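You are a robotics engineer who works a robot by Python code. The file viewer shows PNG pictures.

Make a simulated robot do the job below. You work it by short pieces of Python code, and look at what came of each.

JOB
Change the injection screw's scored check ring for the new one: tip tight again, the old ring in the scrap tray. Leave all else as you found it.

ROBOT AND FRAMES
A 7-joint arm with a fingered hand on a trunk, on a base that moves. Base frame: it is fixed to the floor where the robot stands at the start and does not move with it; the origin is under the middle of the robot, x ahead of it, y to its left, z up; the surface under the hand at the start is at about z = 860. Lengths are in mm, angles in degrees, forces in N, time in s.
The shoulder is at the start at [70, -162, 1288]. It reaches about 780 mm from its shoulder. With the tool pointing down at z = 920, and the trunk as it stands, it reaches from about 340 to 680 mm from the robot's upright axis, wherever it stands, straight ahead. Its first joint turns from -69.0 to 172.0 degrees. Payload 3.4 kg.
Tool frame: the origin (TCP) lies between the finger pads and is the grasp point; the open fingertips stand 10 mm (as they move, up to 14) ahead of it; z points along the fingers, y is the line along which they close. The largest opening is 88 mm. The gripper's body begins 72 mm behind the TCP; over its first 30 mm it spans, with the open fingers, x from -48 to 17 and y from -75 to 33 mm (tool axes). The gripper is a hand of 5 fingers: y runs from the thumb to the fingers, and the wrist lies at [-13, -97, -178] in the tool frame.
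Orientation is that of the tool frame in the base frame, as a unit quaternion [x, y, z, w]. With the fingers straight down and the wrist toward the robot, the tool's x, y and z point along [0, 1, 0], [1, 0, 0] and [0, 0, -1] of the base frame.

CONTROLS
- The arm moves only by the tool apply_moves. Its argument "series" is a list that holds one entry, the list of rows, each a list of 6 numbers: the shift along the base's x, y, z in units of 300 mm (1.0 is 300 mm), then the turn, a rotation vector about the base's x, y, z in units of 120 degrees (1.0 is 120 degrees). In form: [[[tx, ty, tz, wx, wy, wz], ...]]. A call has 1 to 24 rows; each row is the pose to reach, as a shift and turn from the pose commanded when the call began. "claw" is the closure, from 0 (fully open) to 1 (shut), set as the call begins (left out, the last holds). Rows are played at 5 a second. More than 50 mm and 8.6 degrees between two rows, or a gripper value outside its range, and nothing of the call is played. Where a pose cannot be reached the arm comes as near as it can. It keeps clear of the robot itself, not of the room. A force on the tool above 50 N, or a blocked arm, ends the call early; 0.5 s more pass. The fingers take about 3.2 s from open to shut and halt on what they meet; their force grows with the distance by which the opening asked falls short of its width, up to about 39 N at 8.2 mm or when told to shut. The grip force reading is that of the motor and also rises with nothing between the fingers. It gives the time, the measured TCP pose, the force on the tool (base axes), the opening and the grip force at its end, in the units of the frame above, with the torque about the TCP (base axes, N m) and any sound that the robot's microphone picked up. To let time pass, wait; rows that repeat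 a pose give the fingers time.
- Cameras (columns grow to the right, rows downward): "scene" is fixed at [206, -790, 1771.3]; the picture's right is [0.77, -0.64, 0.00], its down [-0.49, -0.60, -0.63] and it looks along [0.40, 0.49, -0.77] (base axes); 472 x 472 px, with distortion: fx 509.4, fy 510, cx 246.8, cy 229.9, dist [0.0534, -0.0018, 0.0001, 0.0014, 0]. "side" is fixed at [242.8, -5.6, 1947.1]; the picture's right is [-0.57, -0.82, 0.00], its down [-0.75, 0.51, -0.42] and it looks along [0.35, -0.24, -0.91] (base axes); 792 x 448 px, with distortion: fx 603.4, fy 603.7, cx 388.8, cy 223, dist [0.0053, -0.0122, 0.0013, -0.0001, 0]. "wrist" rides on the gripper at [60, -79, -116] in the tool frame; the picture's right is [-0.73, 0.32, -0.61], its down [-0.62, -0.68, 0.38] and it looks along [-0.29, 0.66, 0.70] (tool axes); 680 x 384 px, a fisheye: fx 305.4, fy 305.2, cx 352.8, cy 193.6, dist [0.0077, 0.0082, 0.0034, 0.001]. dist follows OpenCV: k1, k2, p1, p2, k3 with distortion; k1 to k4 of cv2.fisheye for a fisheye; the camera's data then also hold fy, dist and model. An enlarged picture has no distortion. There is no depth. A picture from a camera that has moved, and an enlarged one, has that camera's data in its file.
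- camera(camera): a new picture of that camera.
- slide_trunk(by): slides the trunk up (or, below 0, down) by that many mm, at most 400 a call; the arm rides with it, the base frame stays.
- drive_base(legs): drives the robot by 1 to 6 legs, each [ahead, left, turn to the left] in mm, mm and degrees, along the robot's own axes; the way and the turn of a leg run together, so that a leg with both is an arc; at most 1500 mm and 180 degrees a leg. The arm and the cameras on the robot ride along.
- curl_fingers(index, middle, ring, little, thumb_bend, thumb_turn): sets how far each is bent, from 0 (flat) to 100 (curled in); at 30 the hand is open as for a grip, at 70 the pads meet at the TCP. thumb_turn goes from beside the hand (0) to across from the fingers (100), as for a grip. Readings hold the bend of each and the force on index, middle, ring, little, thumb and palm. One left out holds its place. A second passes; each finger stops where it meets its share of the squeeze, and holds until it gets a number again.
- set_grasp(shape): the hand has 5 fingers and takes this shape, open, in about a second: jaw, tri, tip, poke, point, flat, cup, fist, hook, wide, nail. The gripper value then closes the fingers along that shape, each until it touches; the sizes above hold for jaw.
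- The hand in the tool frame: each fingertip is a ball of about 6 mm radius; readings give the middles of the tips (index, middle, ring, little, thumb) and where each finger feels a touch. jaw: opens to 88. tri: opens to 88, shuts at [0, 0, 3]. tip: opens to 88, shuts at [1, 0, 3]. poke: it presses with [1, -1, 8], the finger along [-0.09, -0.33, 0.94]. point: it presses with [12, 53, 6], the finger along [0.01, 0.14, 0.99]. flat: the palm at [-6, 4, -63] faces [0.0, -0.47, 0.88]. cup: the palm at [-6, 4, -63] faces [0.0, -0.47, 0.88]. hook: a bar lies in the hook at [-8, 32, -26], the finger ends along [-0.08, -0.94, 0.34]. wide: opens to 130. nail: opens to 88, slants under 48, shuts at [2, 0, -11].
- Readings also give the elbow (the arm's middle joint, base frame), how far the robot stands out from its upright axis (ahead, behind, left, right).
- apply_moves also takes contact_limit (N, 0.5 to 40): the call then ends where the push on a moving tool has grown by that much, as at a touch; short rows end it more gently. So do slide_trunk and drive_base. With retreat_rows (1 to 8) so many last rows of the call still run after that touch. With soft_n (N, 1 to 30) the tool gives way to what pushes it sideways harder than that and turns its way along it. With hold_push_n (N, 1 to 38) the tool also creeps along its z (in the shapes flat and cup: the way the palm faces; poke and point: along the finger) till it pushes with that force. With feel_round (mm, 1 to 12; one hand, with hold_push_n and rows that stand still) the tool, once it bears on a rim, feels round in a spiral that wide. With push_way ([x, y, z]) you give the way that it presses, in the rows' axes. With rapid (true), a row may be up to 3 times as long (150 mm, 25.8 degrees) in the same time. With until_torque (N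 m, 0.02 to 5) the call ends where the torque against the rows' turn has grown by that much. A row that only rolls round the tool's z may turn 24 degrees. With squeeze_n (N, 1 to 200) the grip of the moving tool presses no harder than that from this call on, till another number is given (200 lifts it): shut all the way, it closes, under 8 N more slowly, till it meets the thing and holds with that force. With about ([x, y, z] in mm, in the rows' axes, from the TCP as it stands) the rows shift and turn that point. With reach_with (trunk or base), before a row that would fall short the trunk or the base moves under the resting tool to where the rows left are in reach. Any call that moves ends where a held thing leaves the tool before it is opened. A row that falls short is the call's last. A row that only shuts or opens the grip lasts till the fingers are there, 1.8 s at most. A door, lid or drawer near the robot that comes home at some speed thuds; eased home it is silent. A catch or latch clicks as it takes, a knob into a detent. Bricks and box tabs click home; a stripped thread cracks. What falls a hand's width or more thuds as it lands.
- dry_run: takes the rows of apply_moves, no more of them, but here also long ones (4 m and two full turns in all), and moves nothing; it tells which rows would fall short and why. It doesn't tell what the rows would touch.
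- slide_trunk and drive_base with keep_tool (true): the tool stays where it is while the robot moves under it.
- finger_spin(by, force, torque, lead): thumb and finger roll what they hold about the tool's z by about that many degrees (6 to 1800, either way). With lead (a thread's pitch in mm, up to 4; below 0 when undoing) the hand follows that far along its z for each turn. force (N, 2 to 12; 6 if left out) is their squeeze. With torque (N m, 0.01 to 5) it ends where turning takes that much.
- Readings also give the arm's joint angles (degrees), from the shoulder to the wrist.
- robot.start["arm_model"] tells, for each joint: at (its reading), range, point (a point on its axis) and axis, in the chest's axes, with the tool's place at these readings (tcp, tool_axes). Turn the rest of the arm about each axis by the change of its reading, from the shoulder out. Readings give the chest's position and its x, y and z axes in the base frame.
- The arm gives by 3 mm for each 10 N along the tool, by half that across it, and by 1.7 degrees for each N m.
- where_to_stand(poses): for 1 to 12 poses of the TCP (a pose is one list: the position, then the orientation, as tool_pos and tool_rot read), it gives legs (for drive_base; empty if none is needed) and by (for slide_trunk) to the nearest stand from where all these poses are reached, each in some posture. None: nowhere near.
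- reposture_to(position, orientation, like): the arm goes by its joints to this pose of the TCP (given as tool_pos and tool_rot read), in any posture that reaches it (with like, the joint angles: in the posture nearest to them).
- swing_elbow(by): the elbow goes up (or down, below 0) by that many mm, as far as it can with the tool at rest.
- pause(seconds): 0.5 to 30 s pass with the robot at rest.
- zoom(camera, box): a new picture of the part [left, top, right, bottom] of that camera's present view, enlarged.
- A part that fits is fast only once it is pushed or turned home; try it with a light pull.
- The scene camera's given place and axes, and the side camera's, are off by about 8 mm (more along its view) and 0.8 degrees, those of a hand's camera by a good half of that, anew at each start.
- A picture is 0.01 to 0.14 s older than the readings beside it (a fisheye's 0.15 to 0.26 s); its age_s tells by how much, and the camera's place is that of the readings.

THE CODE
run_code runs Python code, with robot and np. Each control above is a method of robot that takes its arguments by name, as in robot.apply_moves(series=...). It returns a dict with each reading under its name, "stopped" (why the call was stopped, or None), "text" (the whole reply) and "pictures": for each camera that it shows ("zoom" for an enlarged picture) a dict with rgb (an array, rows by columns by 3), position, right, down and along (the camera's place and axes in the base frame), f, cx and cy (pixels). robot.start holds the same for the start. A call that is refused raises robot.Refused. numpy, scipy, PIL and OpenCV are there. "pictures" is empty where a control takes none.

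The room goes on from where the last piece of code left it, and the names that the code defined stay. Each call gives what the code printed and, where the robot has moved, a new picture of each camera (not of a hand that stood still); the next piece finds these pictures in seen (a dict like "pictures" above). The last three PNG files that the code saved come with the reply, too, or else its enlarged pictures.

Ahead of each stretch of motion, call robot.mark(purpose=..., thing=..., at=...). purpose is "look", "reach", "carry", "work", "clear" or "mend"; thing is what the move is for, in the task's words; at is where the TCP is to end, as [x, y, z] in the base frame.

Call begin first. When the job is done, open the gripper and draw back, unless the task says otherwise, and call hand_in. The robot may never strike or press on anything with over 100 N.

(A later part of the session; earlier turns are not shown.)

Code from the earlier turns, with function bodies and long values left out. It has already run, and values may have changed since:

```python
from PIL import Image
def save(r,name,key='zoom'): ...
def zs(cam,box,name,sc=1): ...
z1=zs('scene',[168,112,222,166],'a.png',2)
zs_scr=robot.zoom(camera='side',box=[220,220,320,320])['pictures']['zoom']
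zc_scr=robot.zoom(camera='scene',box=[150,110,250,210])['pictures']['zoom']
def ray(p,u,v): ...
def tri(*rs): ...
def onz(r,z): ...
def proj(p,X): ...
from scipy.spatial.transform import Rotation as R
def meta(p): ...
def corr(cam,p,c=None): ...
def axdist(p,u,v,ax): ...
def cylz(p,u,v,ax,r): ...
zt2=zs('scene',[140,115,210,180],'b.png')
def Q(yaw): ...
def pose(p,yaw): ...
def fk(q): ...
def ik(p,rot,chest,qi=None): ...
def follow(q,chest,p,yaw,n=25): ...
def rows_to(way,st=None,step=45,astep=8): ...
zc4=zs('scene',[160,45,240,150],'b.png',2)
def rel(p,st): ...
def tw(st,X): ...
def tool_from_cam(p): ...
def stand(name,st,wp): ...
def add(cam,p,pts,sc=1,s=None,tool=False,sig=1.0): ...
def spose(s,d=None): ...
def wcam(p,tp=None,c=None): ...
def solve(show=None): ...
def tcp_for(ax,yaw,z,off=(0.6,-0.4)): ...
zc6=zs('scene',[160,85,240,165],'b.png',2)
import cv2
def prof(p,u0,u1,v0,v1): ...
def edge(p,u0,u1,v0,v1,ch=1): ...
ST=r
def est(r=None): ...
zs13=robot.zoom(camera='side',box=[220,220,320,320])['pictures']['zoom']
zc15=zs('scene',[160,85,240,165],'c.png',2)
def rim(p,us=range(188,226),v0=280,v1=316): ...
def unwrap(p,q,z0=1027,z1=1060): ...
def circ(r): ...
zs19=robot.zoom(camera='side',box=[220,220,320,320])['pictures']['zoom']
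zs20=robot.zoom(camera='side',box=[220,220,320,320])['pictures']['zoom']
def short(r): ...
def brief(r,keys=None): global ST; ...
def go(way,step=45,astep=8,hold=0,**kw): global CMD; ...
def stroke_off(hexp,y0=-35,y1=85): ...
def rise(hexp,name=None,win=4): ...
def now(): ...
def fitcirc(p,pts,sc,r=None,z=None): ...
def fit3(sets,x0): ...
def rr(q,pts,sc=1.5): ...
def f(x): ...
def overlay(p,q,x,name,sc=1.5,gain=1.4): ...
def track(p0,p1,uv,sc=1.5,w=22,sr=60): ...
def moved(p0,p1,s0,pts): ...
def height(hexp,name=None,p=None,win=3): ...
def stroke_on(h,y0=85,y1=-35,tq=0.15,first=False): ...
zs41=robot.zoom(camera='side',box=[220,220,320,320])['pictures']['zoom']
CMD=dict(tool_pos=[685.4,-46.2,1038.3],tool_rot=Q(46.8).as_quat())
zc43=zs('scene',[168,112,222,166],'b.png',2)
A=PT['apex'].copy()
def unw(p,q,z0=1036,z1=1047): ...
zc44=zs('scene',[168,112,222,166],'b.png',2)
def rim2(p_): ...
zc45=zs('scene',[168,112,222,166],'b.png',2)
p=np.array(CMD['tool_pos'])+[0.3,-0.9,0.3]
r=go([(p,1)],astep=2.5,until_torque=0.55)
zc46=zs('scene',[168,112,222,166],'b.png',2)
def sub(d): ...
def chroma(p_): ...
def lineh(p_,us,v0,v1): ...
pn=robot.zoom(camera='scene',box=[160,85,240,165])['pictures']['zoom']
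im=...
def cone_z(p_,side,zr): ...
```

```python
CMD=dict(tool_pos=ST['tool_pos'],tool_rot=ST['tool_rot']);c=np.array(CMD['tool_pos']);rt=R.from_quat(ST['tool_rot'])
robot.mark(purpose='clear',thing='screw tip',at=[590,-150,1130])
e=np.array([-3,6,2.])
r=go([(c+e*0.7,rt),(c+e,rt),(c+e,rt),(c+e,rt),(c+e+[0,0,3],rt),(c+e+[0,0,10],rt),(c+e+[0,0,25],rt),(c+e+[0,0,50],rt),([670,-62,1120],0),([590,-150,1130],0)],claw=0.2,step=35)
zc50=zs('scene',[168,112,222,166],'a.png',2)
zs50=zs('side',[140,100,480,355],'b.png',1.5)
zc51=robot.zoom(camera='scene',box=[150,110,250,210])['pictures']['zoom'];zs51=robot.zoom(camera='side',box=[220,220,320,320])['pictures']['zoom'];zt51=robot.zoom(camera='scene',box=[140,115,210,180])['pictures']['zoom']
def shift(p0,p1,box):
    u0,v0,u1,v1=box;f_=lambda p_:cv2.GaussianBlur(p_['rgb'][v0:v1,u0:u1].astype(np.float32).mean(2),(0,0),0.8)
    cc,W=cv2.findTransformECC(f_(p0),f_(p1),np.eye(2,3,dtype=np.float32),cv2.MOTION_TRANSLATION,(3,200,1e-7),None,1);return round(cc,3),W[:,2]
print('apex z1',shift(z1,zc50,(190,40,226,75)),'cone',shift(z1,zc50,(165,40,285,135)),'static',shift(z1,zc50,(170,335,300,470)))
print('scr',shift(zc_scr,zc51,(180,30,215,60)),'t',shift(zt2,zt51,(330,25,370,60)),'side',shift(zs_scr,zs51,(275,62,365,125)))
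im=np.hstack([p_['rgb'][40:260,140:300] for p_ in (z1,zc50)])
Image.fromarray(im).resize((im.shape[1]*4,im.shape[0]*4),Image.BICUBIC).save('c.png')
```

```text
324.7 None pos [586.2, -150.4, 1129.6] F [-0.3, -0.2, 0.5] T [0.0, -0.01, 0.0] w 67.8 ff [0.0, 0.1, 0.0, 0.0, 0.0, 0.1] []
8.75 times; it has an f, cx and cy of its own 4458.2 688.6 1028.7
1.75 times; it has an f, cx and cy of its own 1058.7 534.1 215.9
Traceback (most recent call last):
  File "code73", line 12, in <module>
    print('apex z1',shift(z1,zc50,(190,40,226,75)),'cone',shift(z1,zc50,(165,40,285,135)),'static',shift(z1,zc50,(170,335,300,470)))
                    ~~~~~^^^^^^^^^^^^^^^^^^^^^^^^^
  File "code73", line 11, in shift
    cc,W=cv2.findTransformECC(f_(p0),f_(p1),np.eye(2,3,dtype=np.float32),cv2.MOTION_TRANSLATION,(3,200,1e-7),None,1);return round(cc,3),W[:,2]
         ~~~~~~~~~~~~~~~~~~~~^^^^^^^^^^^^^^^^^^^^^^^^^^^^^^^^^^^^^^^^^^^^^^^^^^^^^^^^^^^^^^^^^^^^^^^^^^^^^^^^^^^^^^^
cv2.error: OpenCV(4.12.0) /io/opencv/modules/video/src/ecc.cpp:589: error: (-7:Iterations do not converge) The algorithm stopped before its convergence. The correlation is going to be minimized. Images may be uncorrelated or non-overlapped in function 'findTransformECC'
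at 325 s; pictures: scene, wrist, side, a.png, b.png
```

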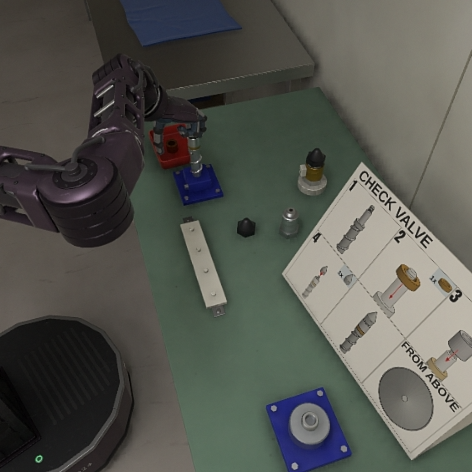

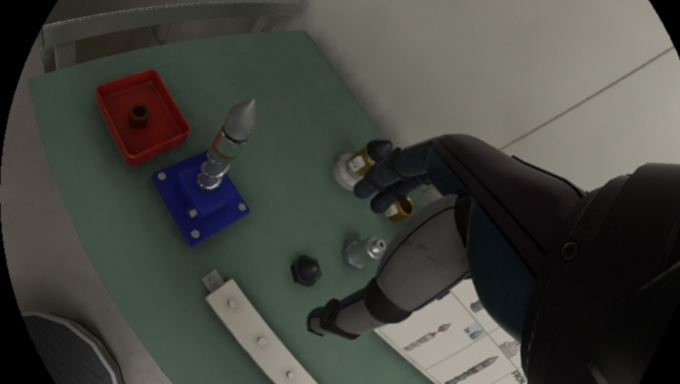

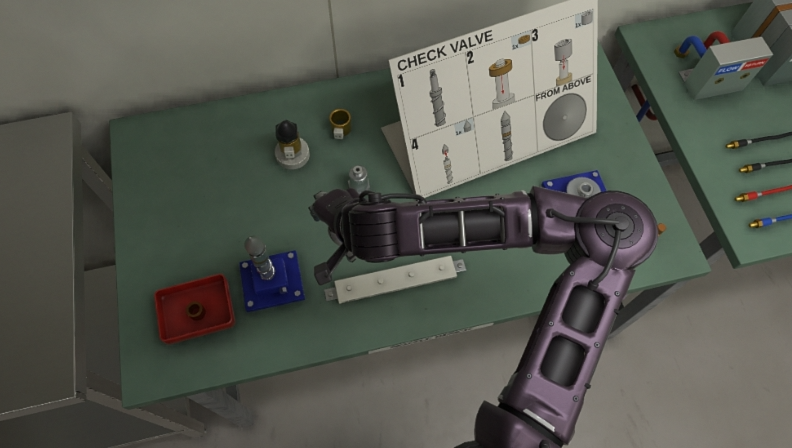

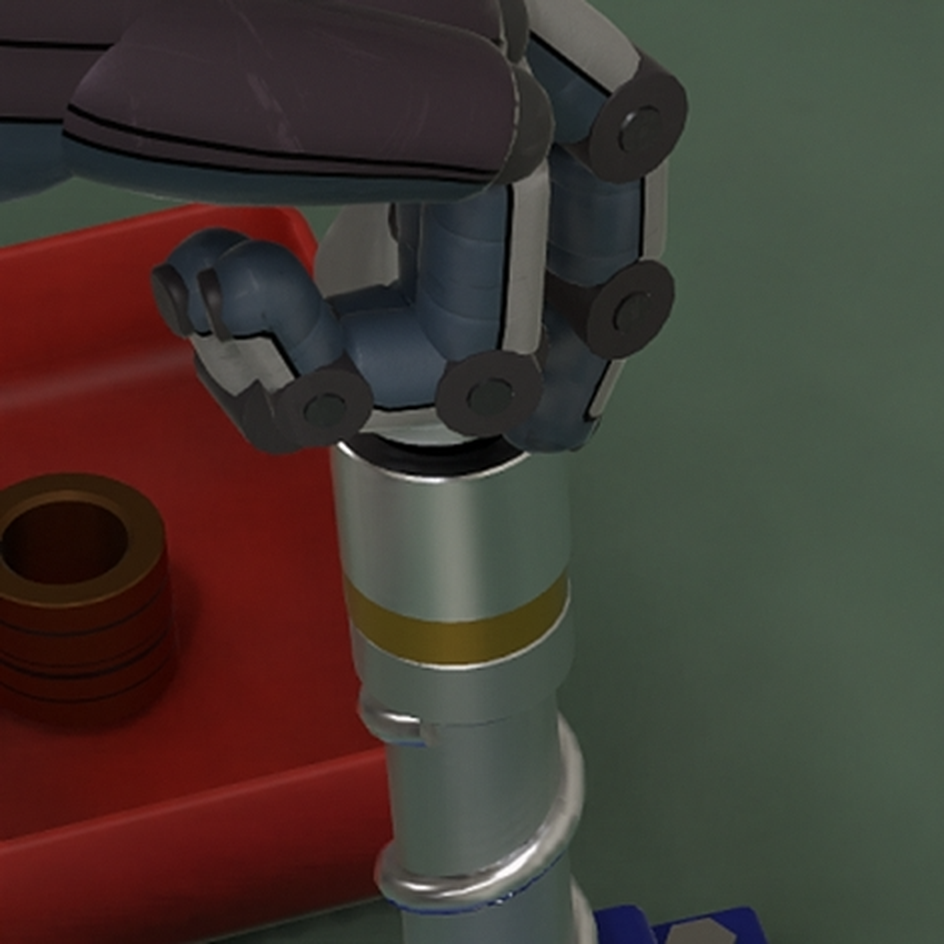

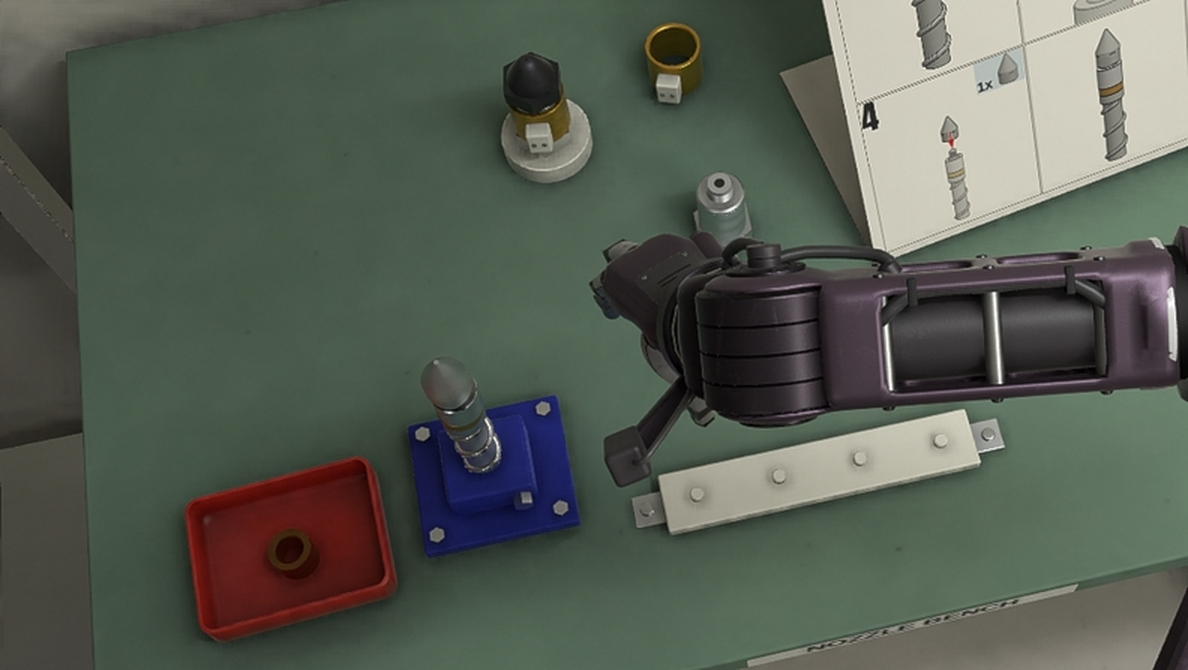

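```python
qs=corr('side',meta(zs_scr));dv=proj(qs,A+[0,0,1])-proj(qs,A);print('px per mm',dv)
def cen(p_):
    a=p_['rgb'][72:87,299:314,0].astype(float);t_=(np.percentile(a,90)+np.percentile(a,30))/2;w=np.clip((a-t_)/10+.5,0,1);V,U=np.mgrid[72:87,299:314];return np.array([(U*w).sum(),(V*w).sum()])/w.sum()
print(cen(zs_scr),cen(zs51))
for box in [(296,69,317,90),(275,62,365,125),(265,185,305,220),(470,140,505,175)]:
    try:
        cc,s_=shift(zs_scr,zs51,box);print(box,cc,s_.round(3),'rise mm',round(float(s_@dv/(dv@dv)),3))
    except Exception as e_: print(box,'no fit')
im=np.hstack([p_['rgb'][55:205,265:400] for p_ in (zs_scr,zs51)])
Image.fromarray(im).resize((im.shape[1]*5,im.shape[0]*5),Image.BICUBIC).save('a.png')
zw52=zs('wrist',[185,85,285,195],'b.png',1.5)
```

```text
px per mm [-0.57 -1.13]
[308.16  80.53] [308.1   80.49]
(296, 69, 317, 90) 0.979 [-0.1  -0.07] rise mm 0.084
(275, 62, 365, 125) 0.922 [-0.14 -0.26] rise mm 0.235
(265, 185, 305, 220) 0.996 [-0.01  0.1 ] rise mm -0.065
(470, 140, 505, 175) 0.999 [-0.01  0.08] rise mm -0.056
5.31 times; it has an f, cx and cy of its own 1622.7 1042.0 671.9
at 325 s; pictures: a.png, b.png
```

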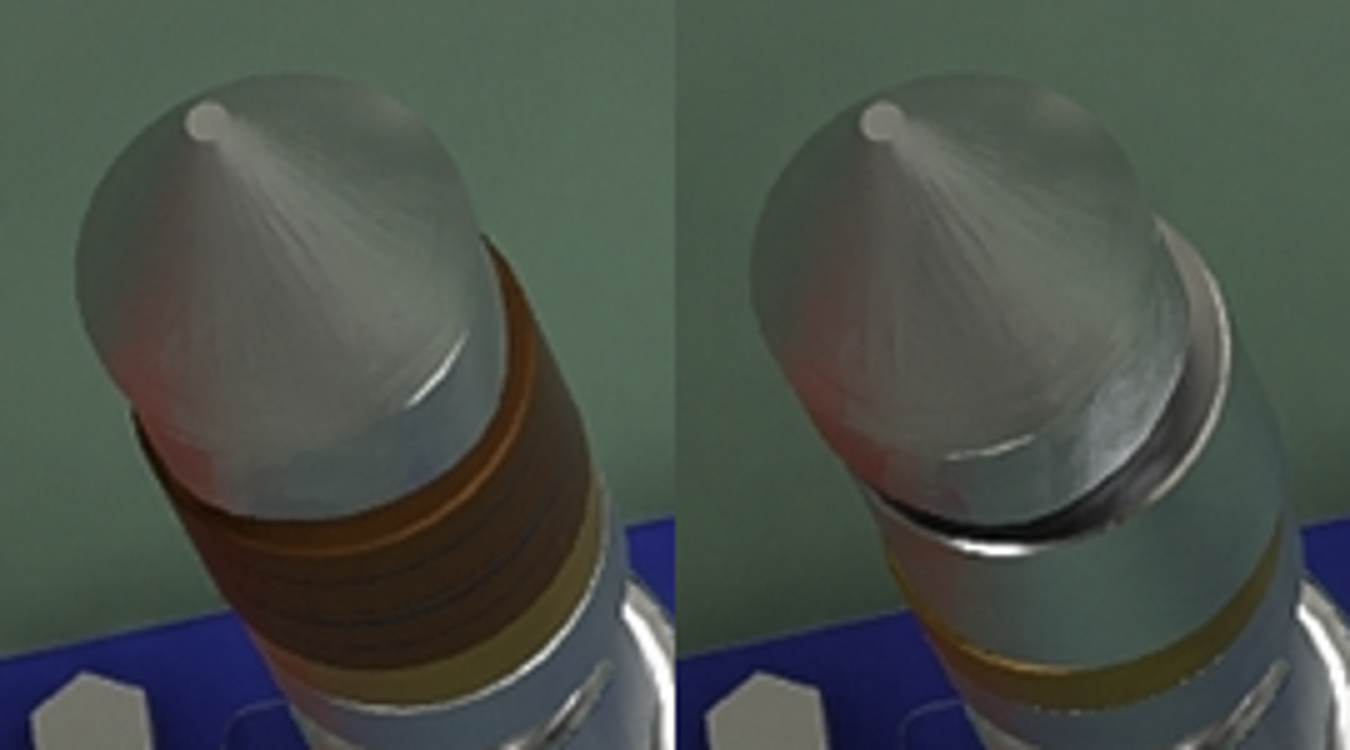

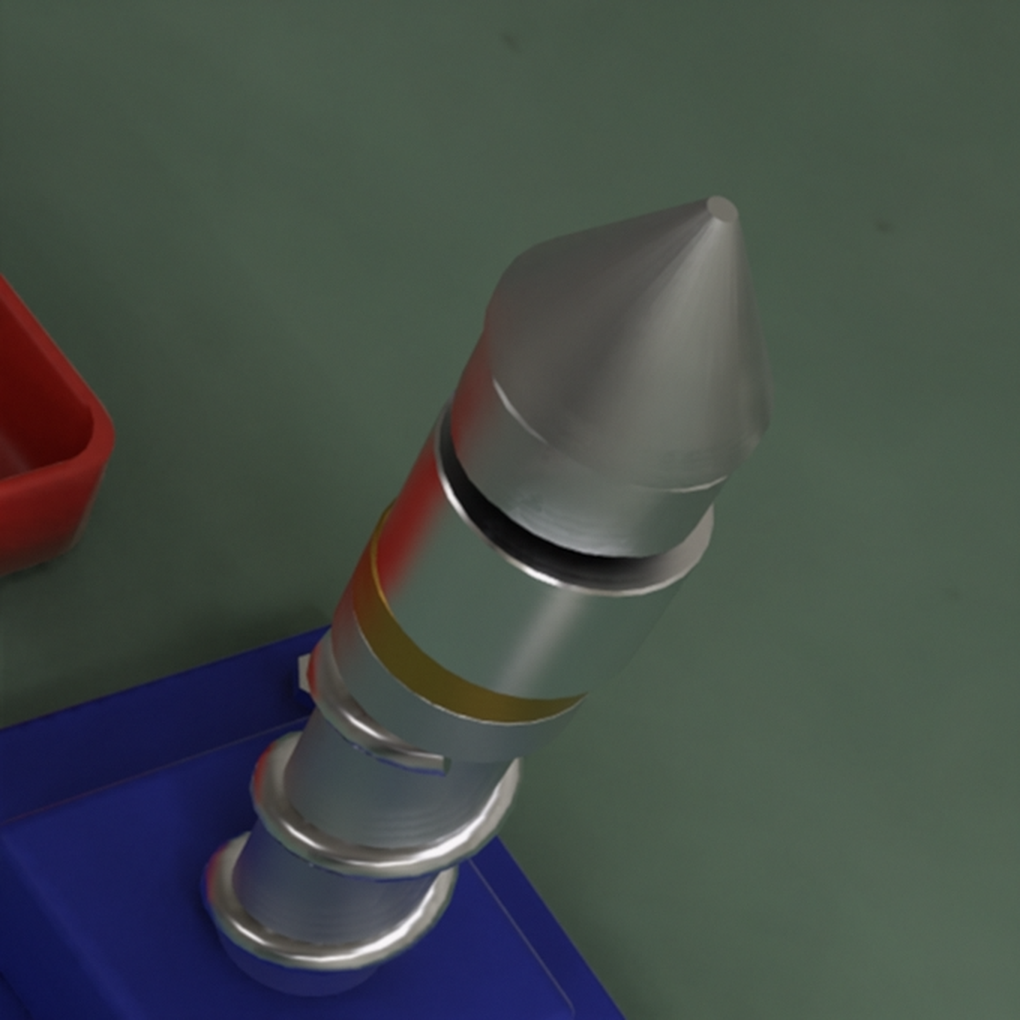

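```python
new=[robot.zoom(camera='side',box=[220,220,320,320])['pictures']['zoom'] for _ in range(3)]+[zs51]
print([np.abs(n_['rgb'].astype(int)-zs51['rgb']).mean().round(2) for n_ in new])
def lk(p0,p1,mask,chs=(0,1,2)):
    Am=[];bm=[];V,U=np.nonzero(mask);un=(U-U.mean())/20;vn=(V-V.mean())/20
    for k,ch in enumerate(chs):
        a=cv2.GaussianBlur(p0['rgb'][...,ch].astype(np.float32),(0,0),0.8);c_=cv2.GaussianBlur(p1['rgb'][...,ch].astype(np.float32),(0,0),0.8)
        gy,gx=np.gradient((a+c_)/2);ex=np.zeros((len(U),4*len(chs)));ex[:,4*k:4*k+4]=np.c_[((a+c_)/2)[mask],np.ones(len(U)),un,vn]
        Am.append(np.c_[-gx[mask],-gy[mask],ex]);bm.append((c_-a)[mask])
    return np.linalg.lstsq(np.vstack(Am),np.concatenate(bm),rcond=None)[0][:2]
V,U=np.mgrid[:zs_scr['rgb'].shape[0],:zs_scr['rgb'].shape[1]]
disc=lambda u,v,r_:(U-u)**2+(V-v)**2<r_*r_
M=dict(apex=disc(306,79,7),b1=disc(283,201,16),b2=disc(488,157,16),b3=disc(518,327,16),b4=disc(307,373,16),tray=disc(180,245,20),corner=disc(510,137,12),nut=disc(780,90,15),
 outline=disc(320,109,44)&~disc(320,109,36)&((U<300)&(V<125)|(V<80)&(U>316)))
for n,m in M.items():
    s_=np.mean([lk(zs_scr,n_,m) for n_ in new],0);print(n,s_.round(3).tolist(),'rise',round(float(s_@dv/(dv@dv)),3))
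print('zs19->zs41',lk(zs19,zs41,M['apex']),'zs19->zs20',lk(zs19,zs20,M['apex']),'13->41',lk(zs13,zs41,M['apex']))
d_=np.clip(128+6*(zs51['rgb'].astype(float)*zs_scr['rgb'].mean()/zs51['rgb'].mean()-zs_scr['rgb']),0,255).astype(np.uint8)[55:225,255:400]
Image.fromarray(d_).resize((d_.shape[1]*5,d_.shape[0]*5),Image.NEAREST).save('a.png')
```

```text
[np.float64(0.8), np.float64(0.8), np.float64(0.8), np.float64(0.0)]
apex [-0.014, -0.034] rise 0.029
b1 [-0.008, -0.012] rise 0.012
b2 [-0.012, 0.01] rise -0.003
b3 [0.003, 0.02] rise -0.015
b4 [-0.031, -0.005] rise 0.015
tray [-0.212, -0.104] rise 0.148
corner [-0.021, 0.015] rise -0.003
nut [0.377, -0.315] rise 0.088
outline [-0.048, 0.059] rise -0.025
zs19->zs41 [ 0.23 -0.02] zs19->zs20 [ 0.6  -0.33] 13->41 [-0.78  0.42]
at 325 s; pictures: a.png
```

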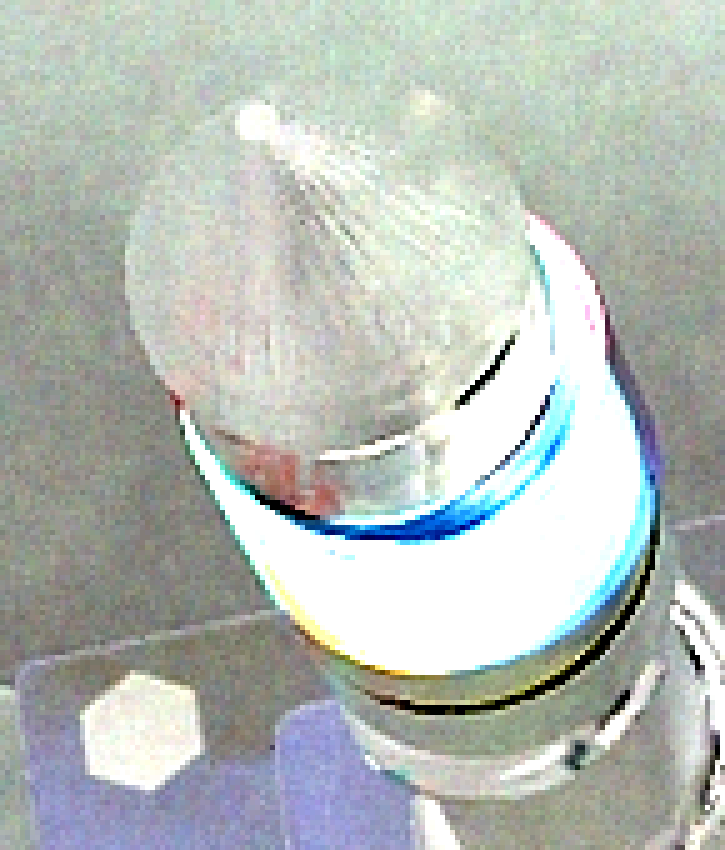

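Request:
hand_in()

```text
Handed in.
```

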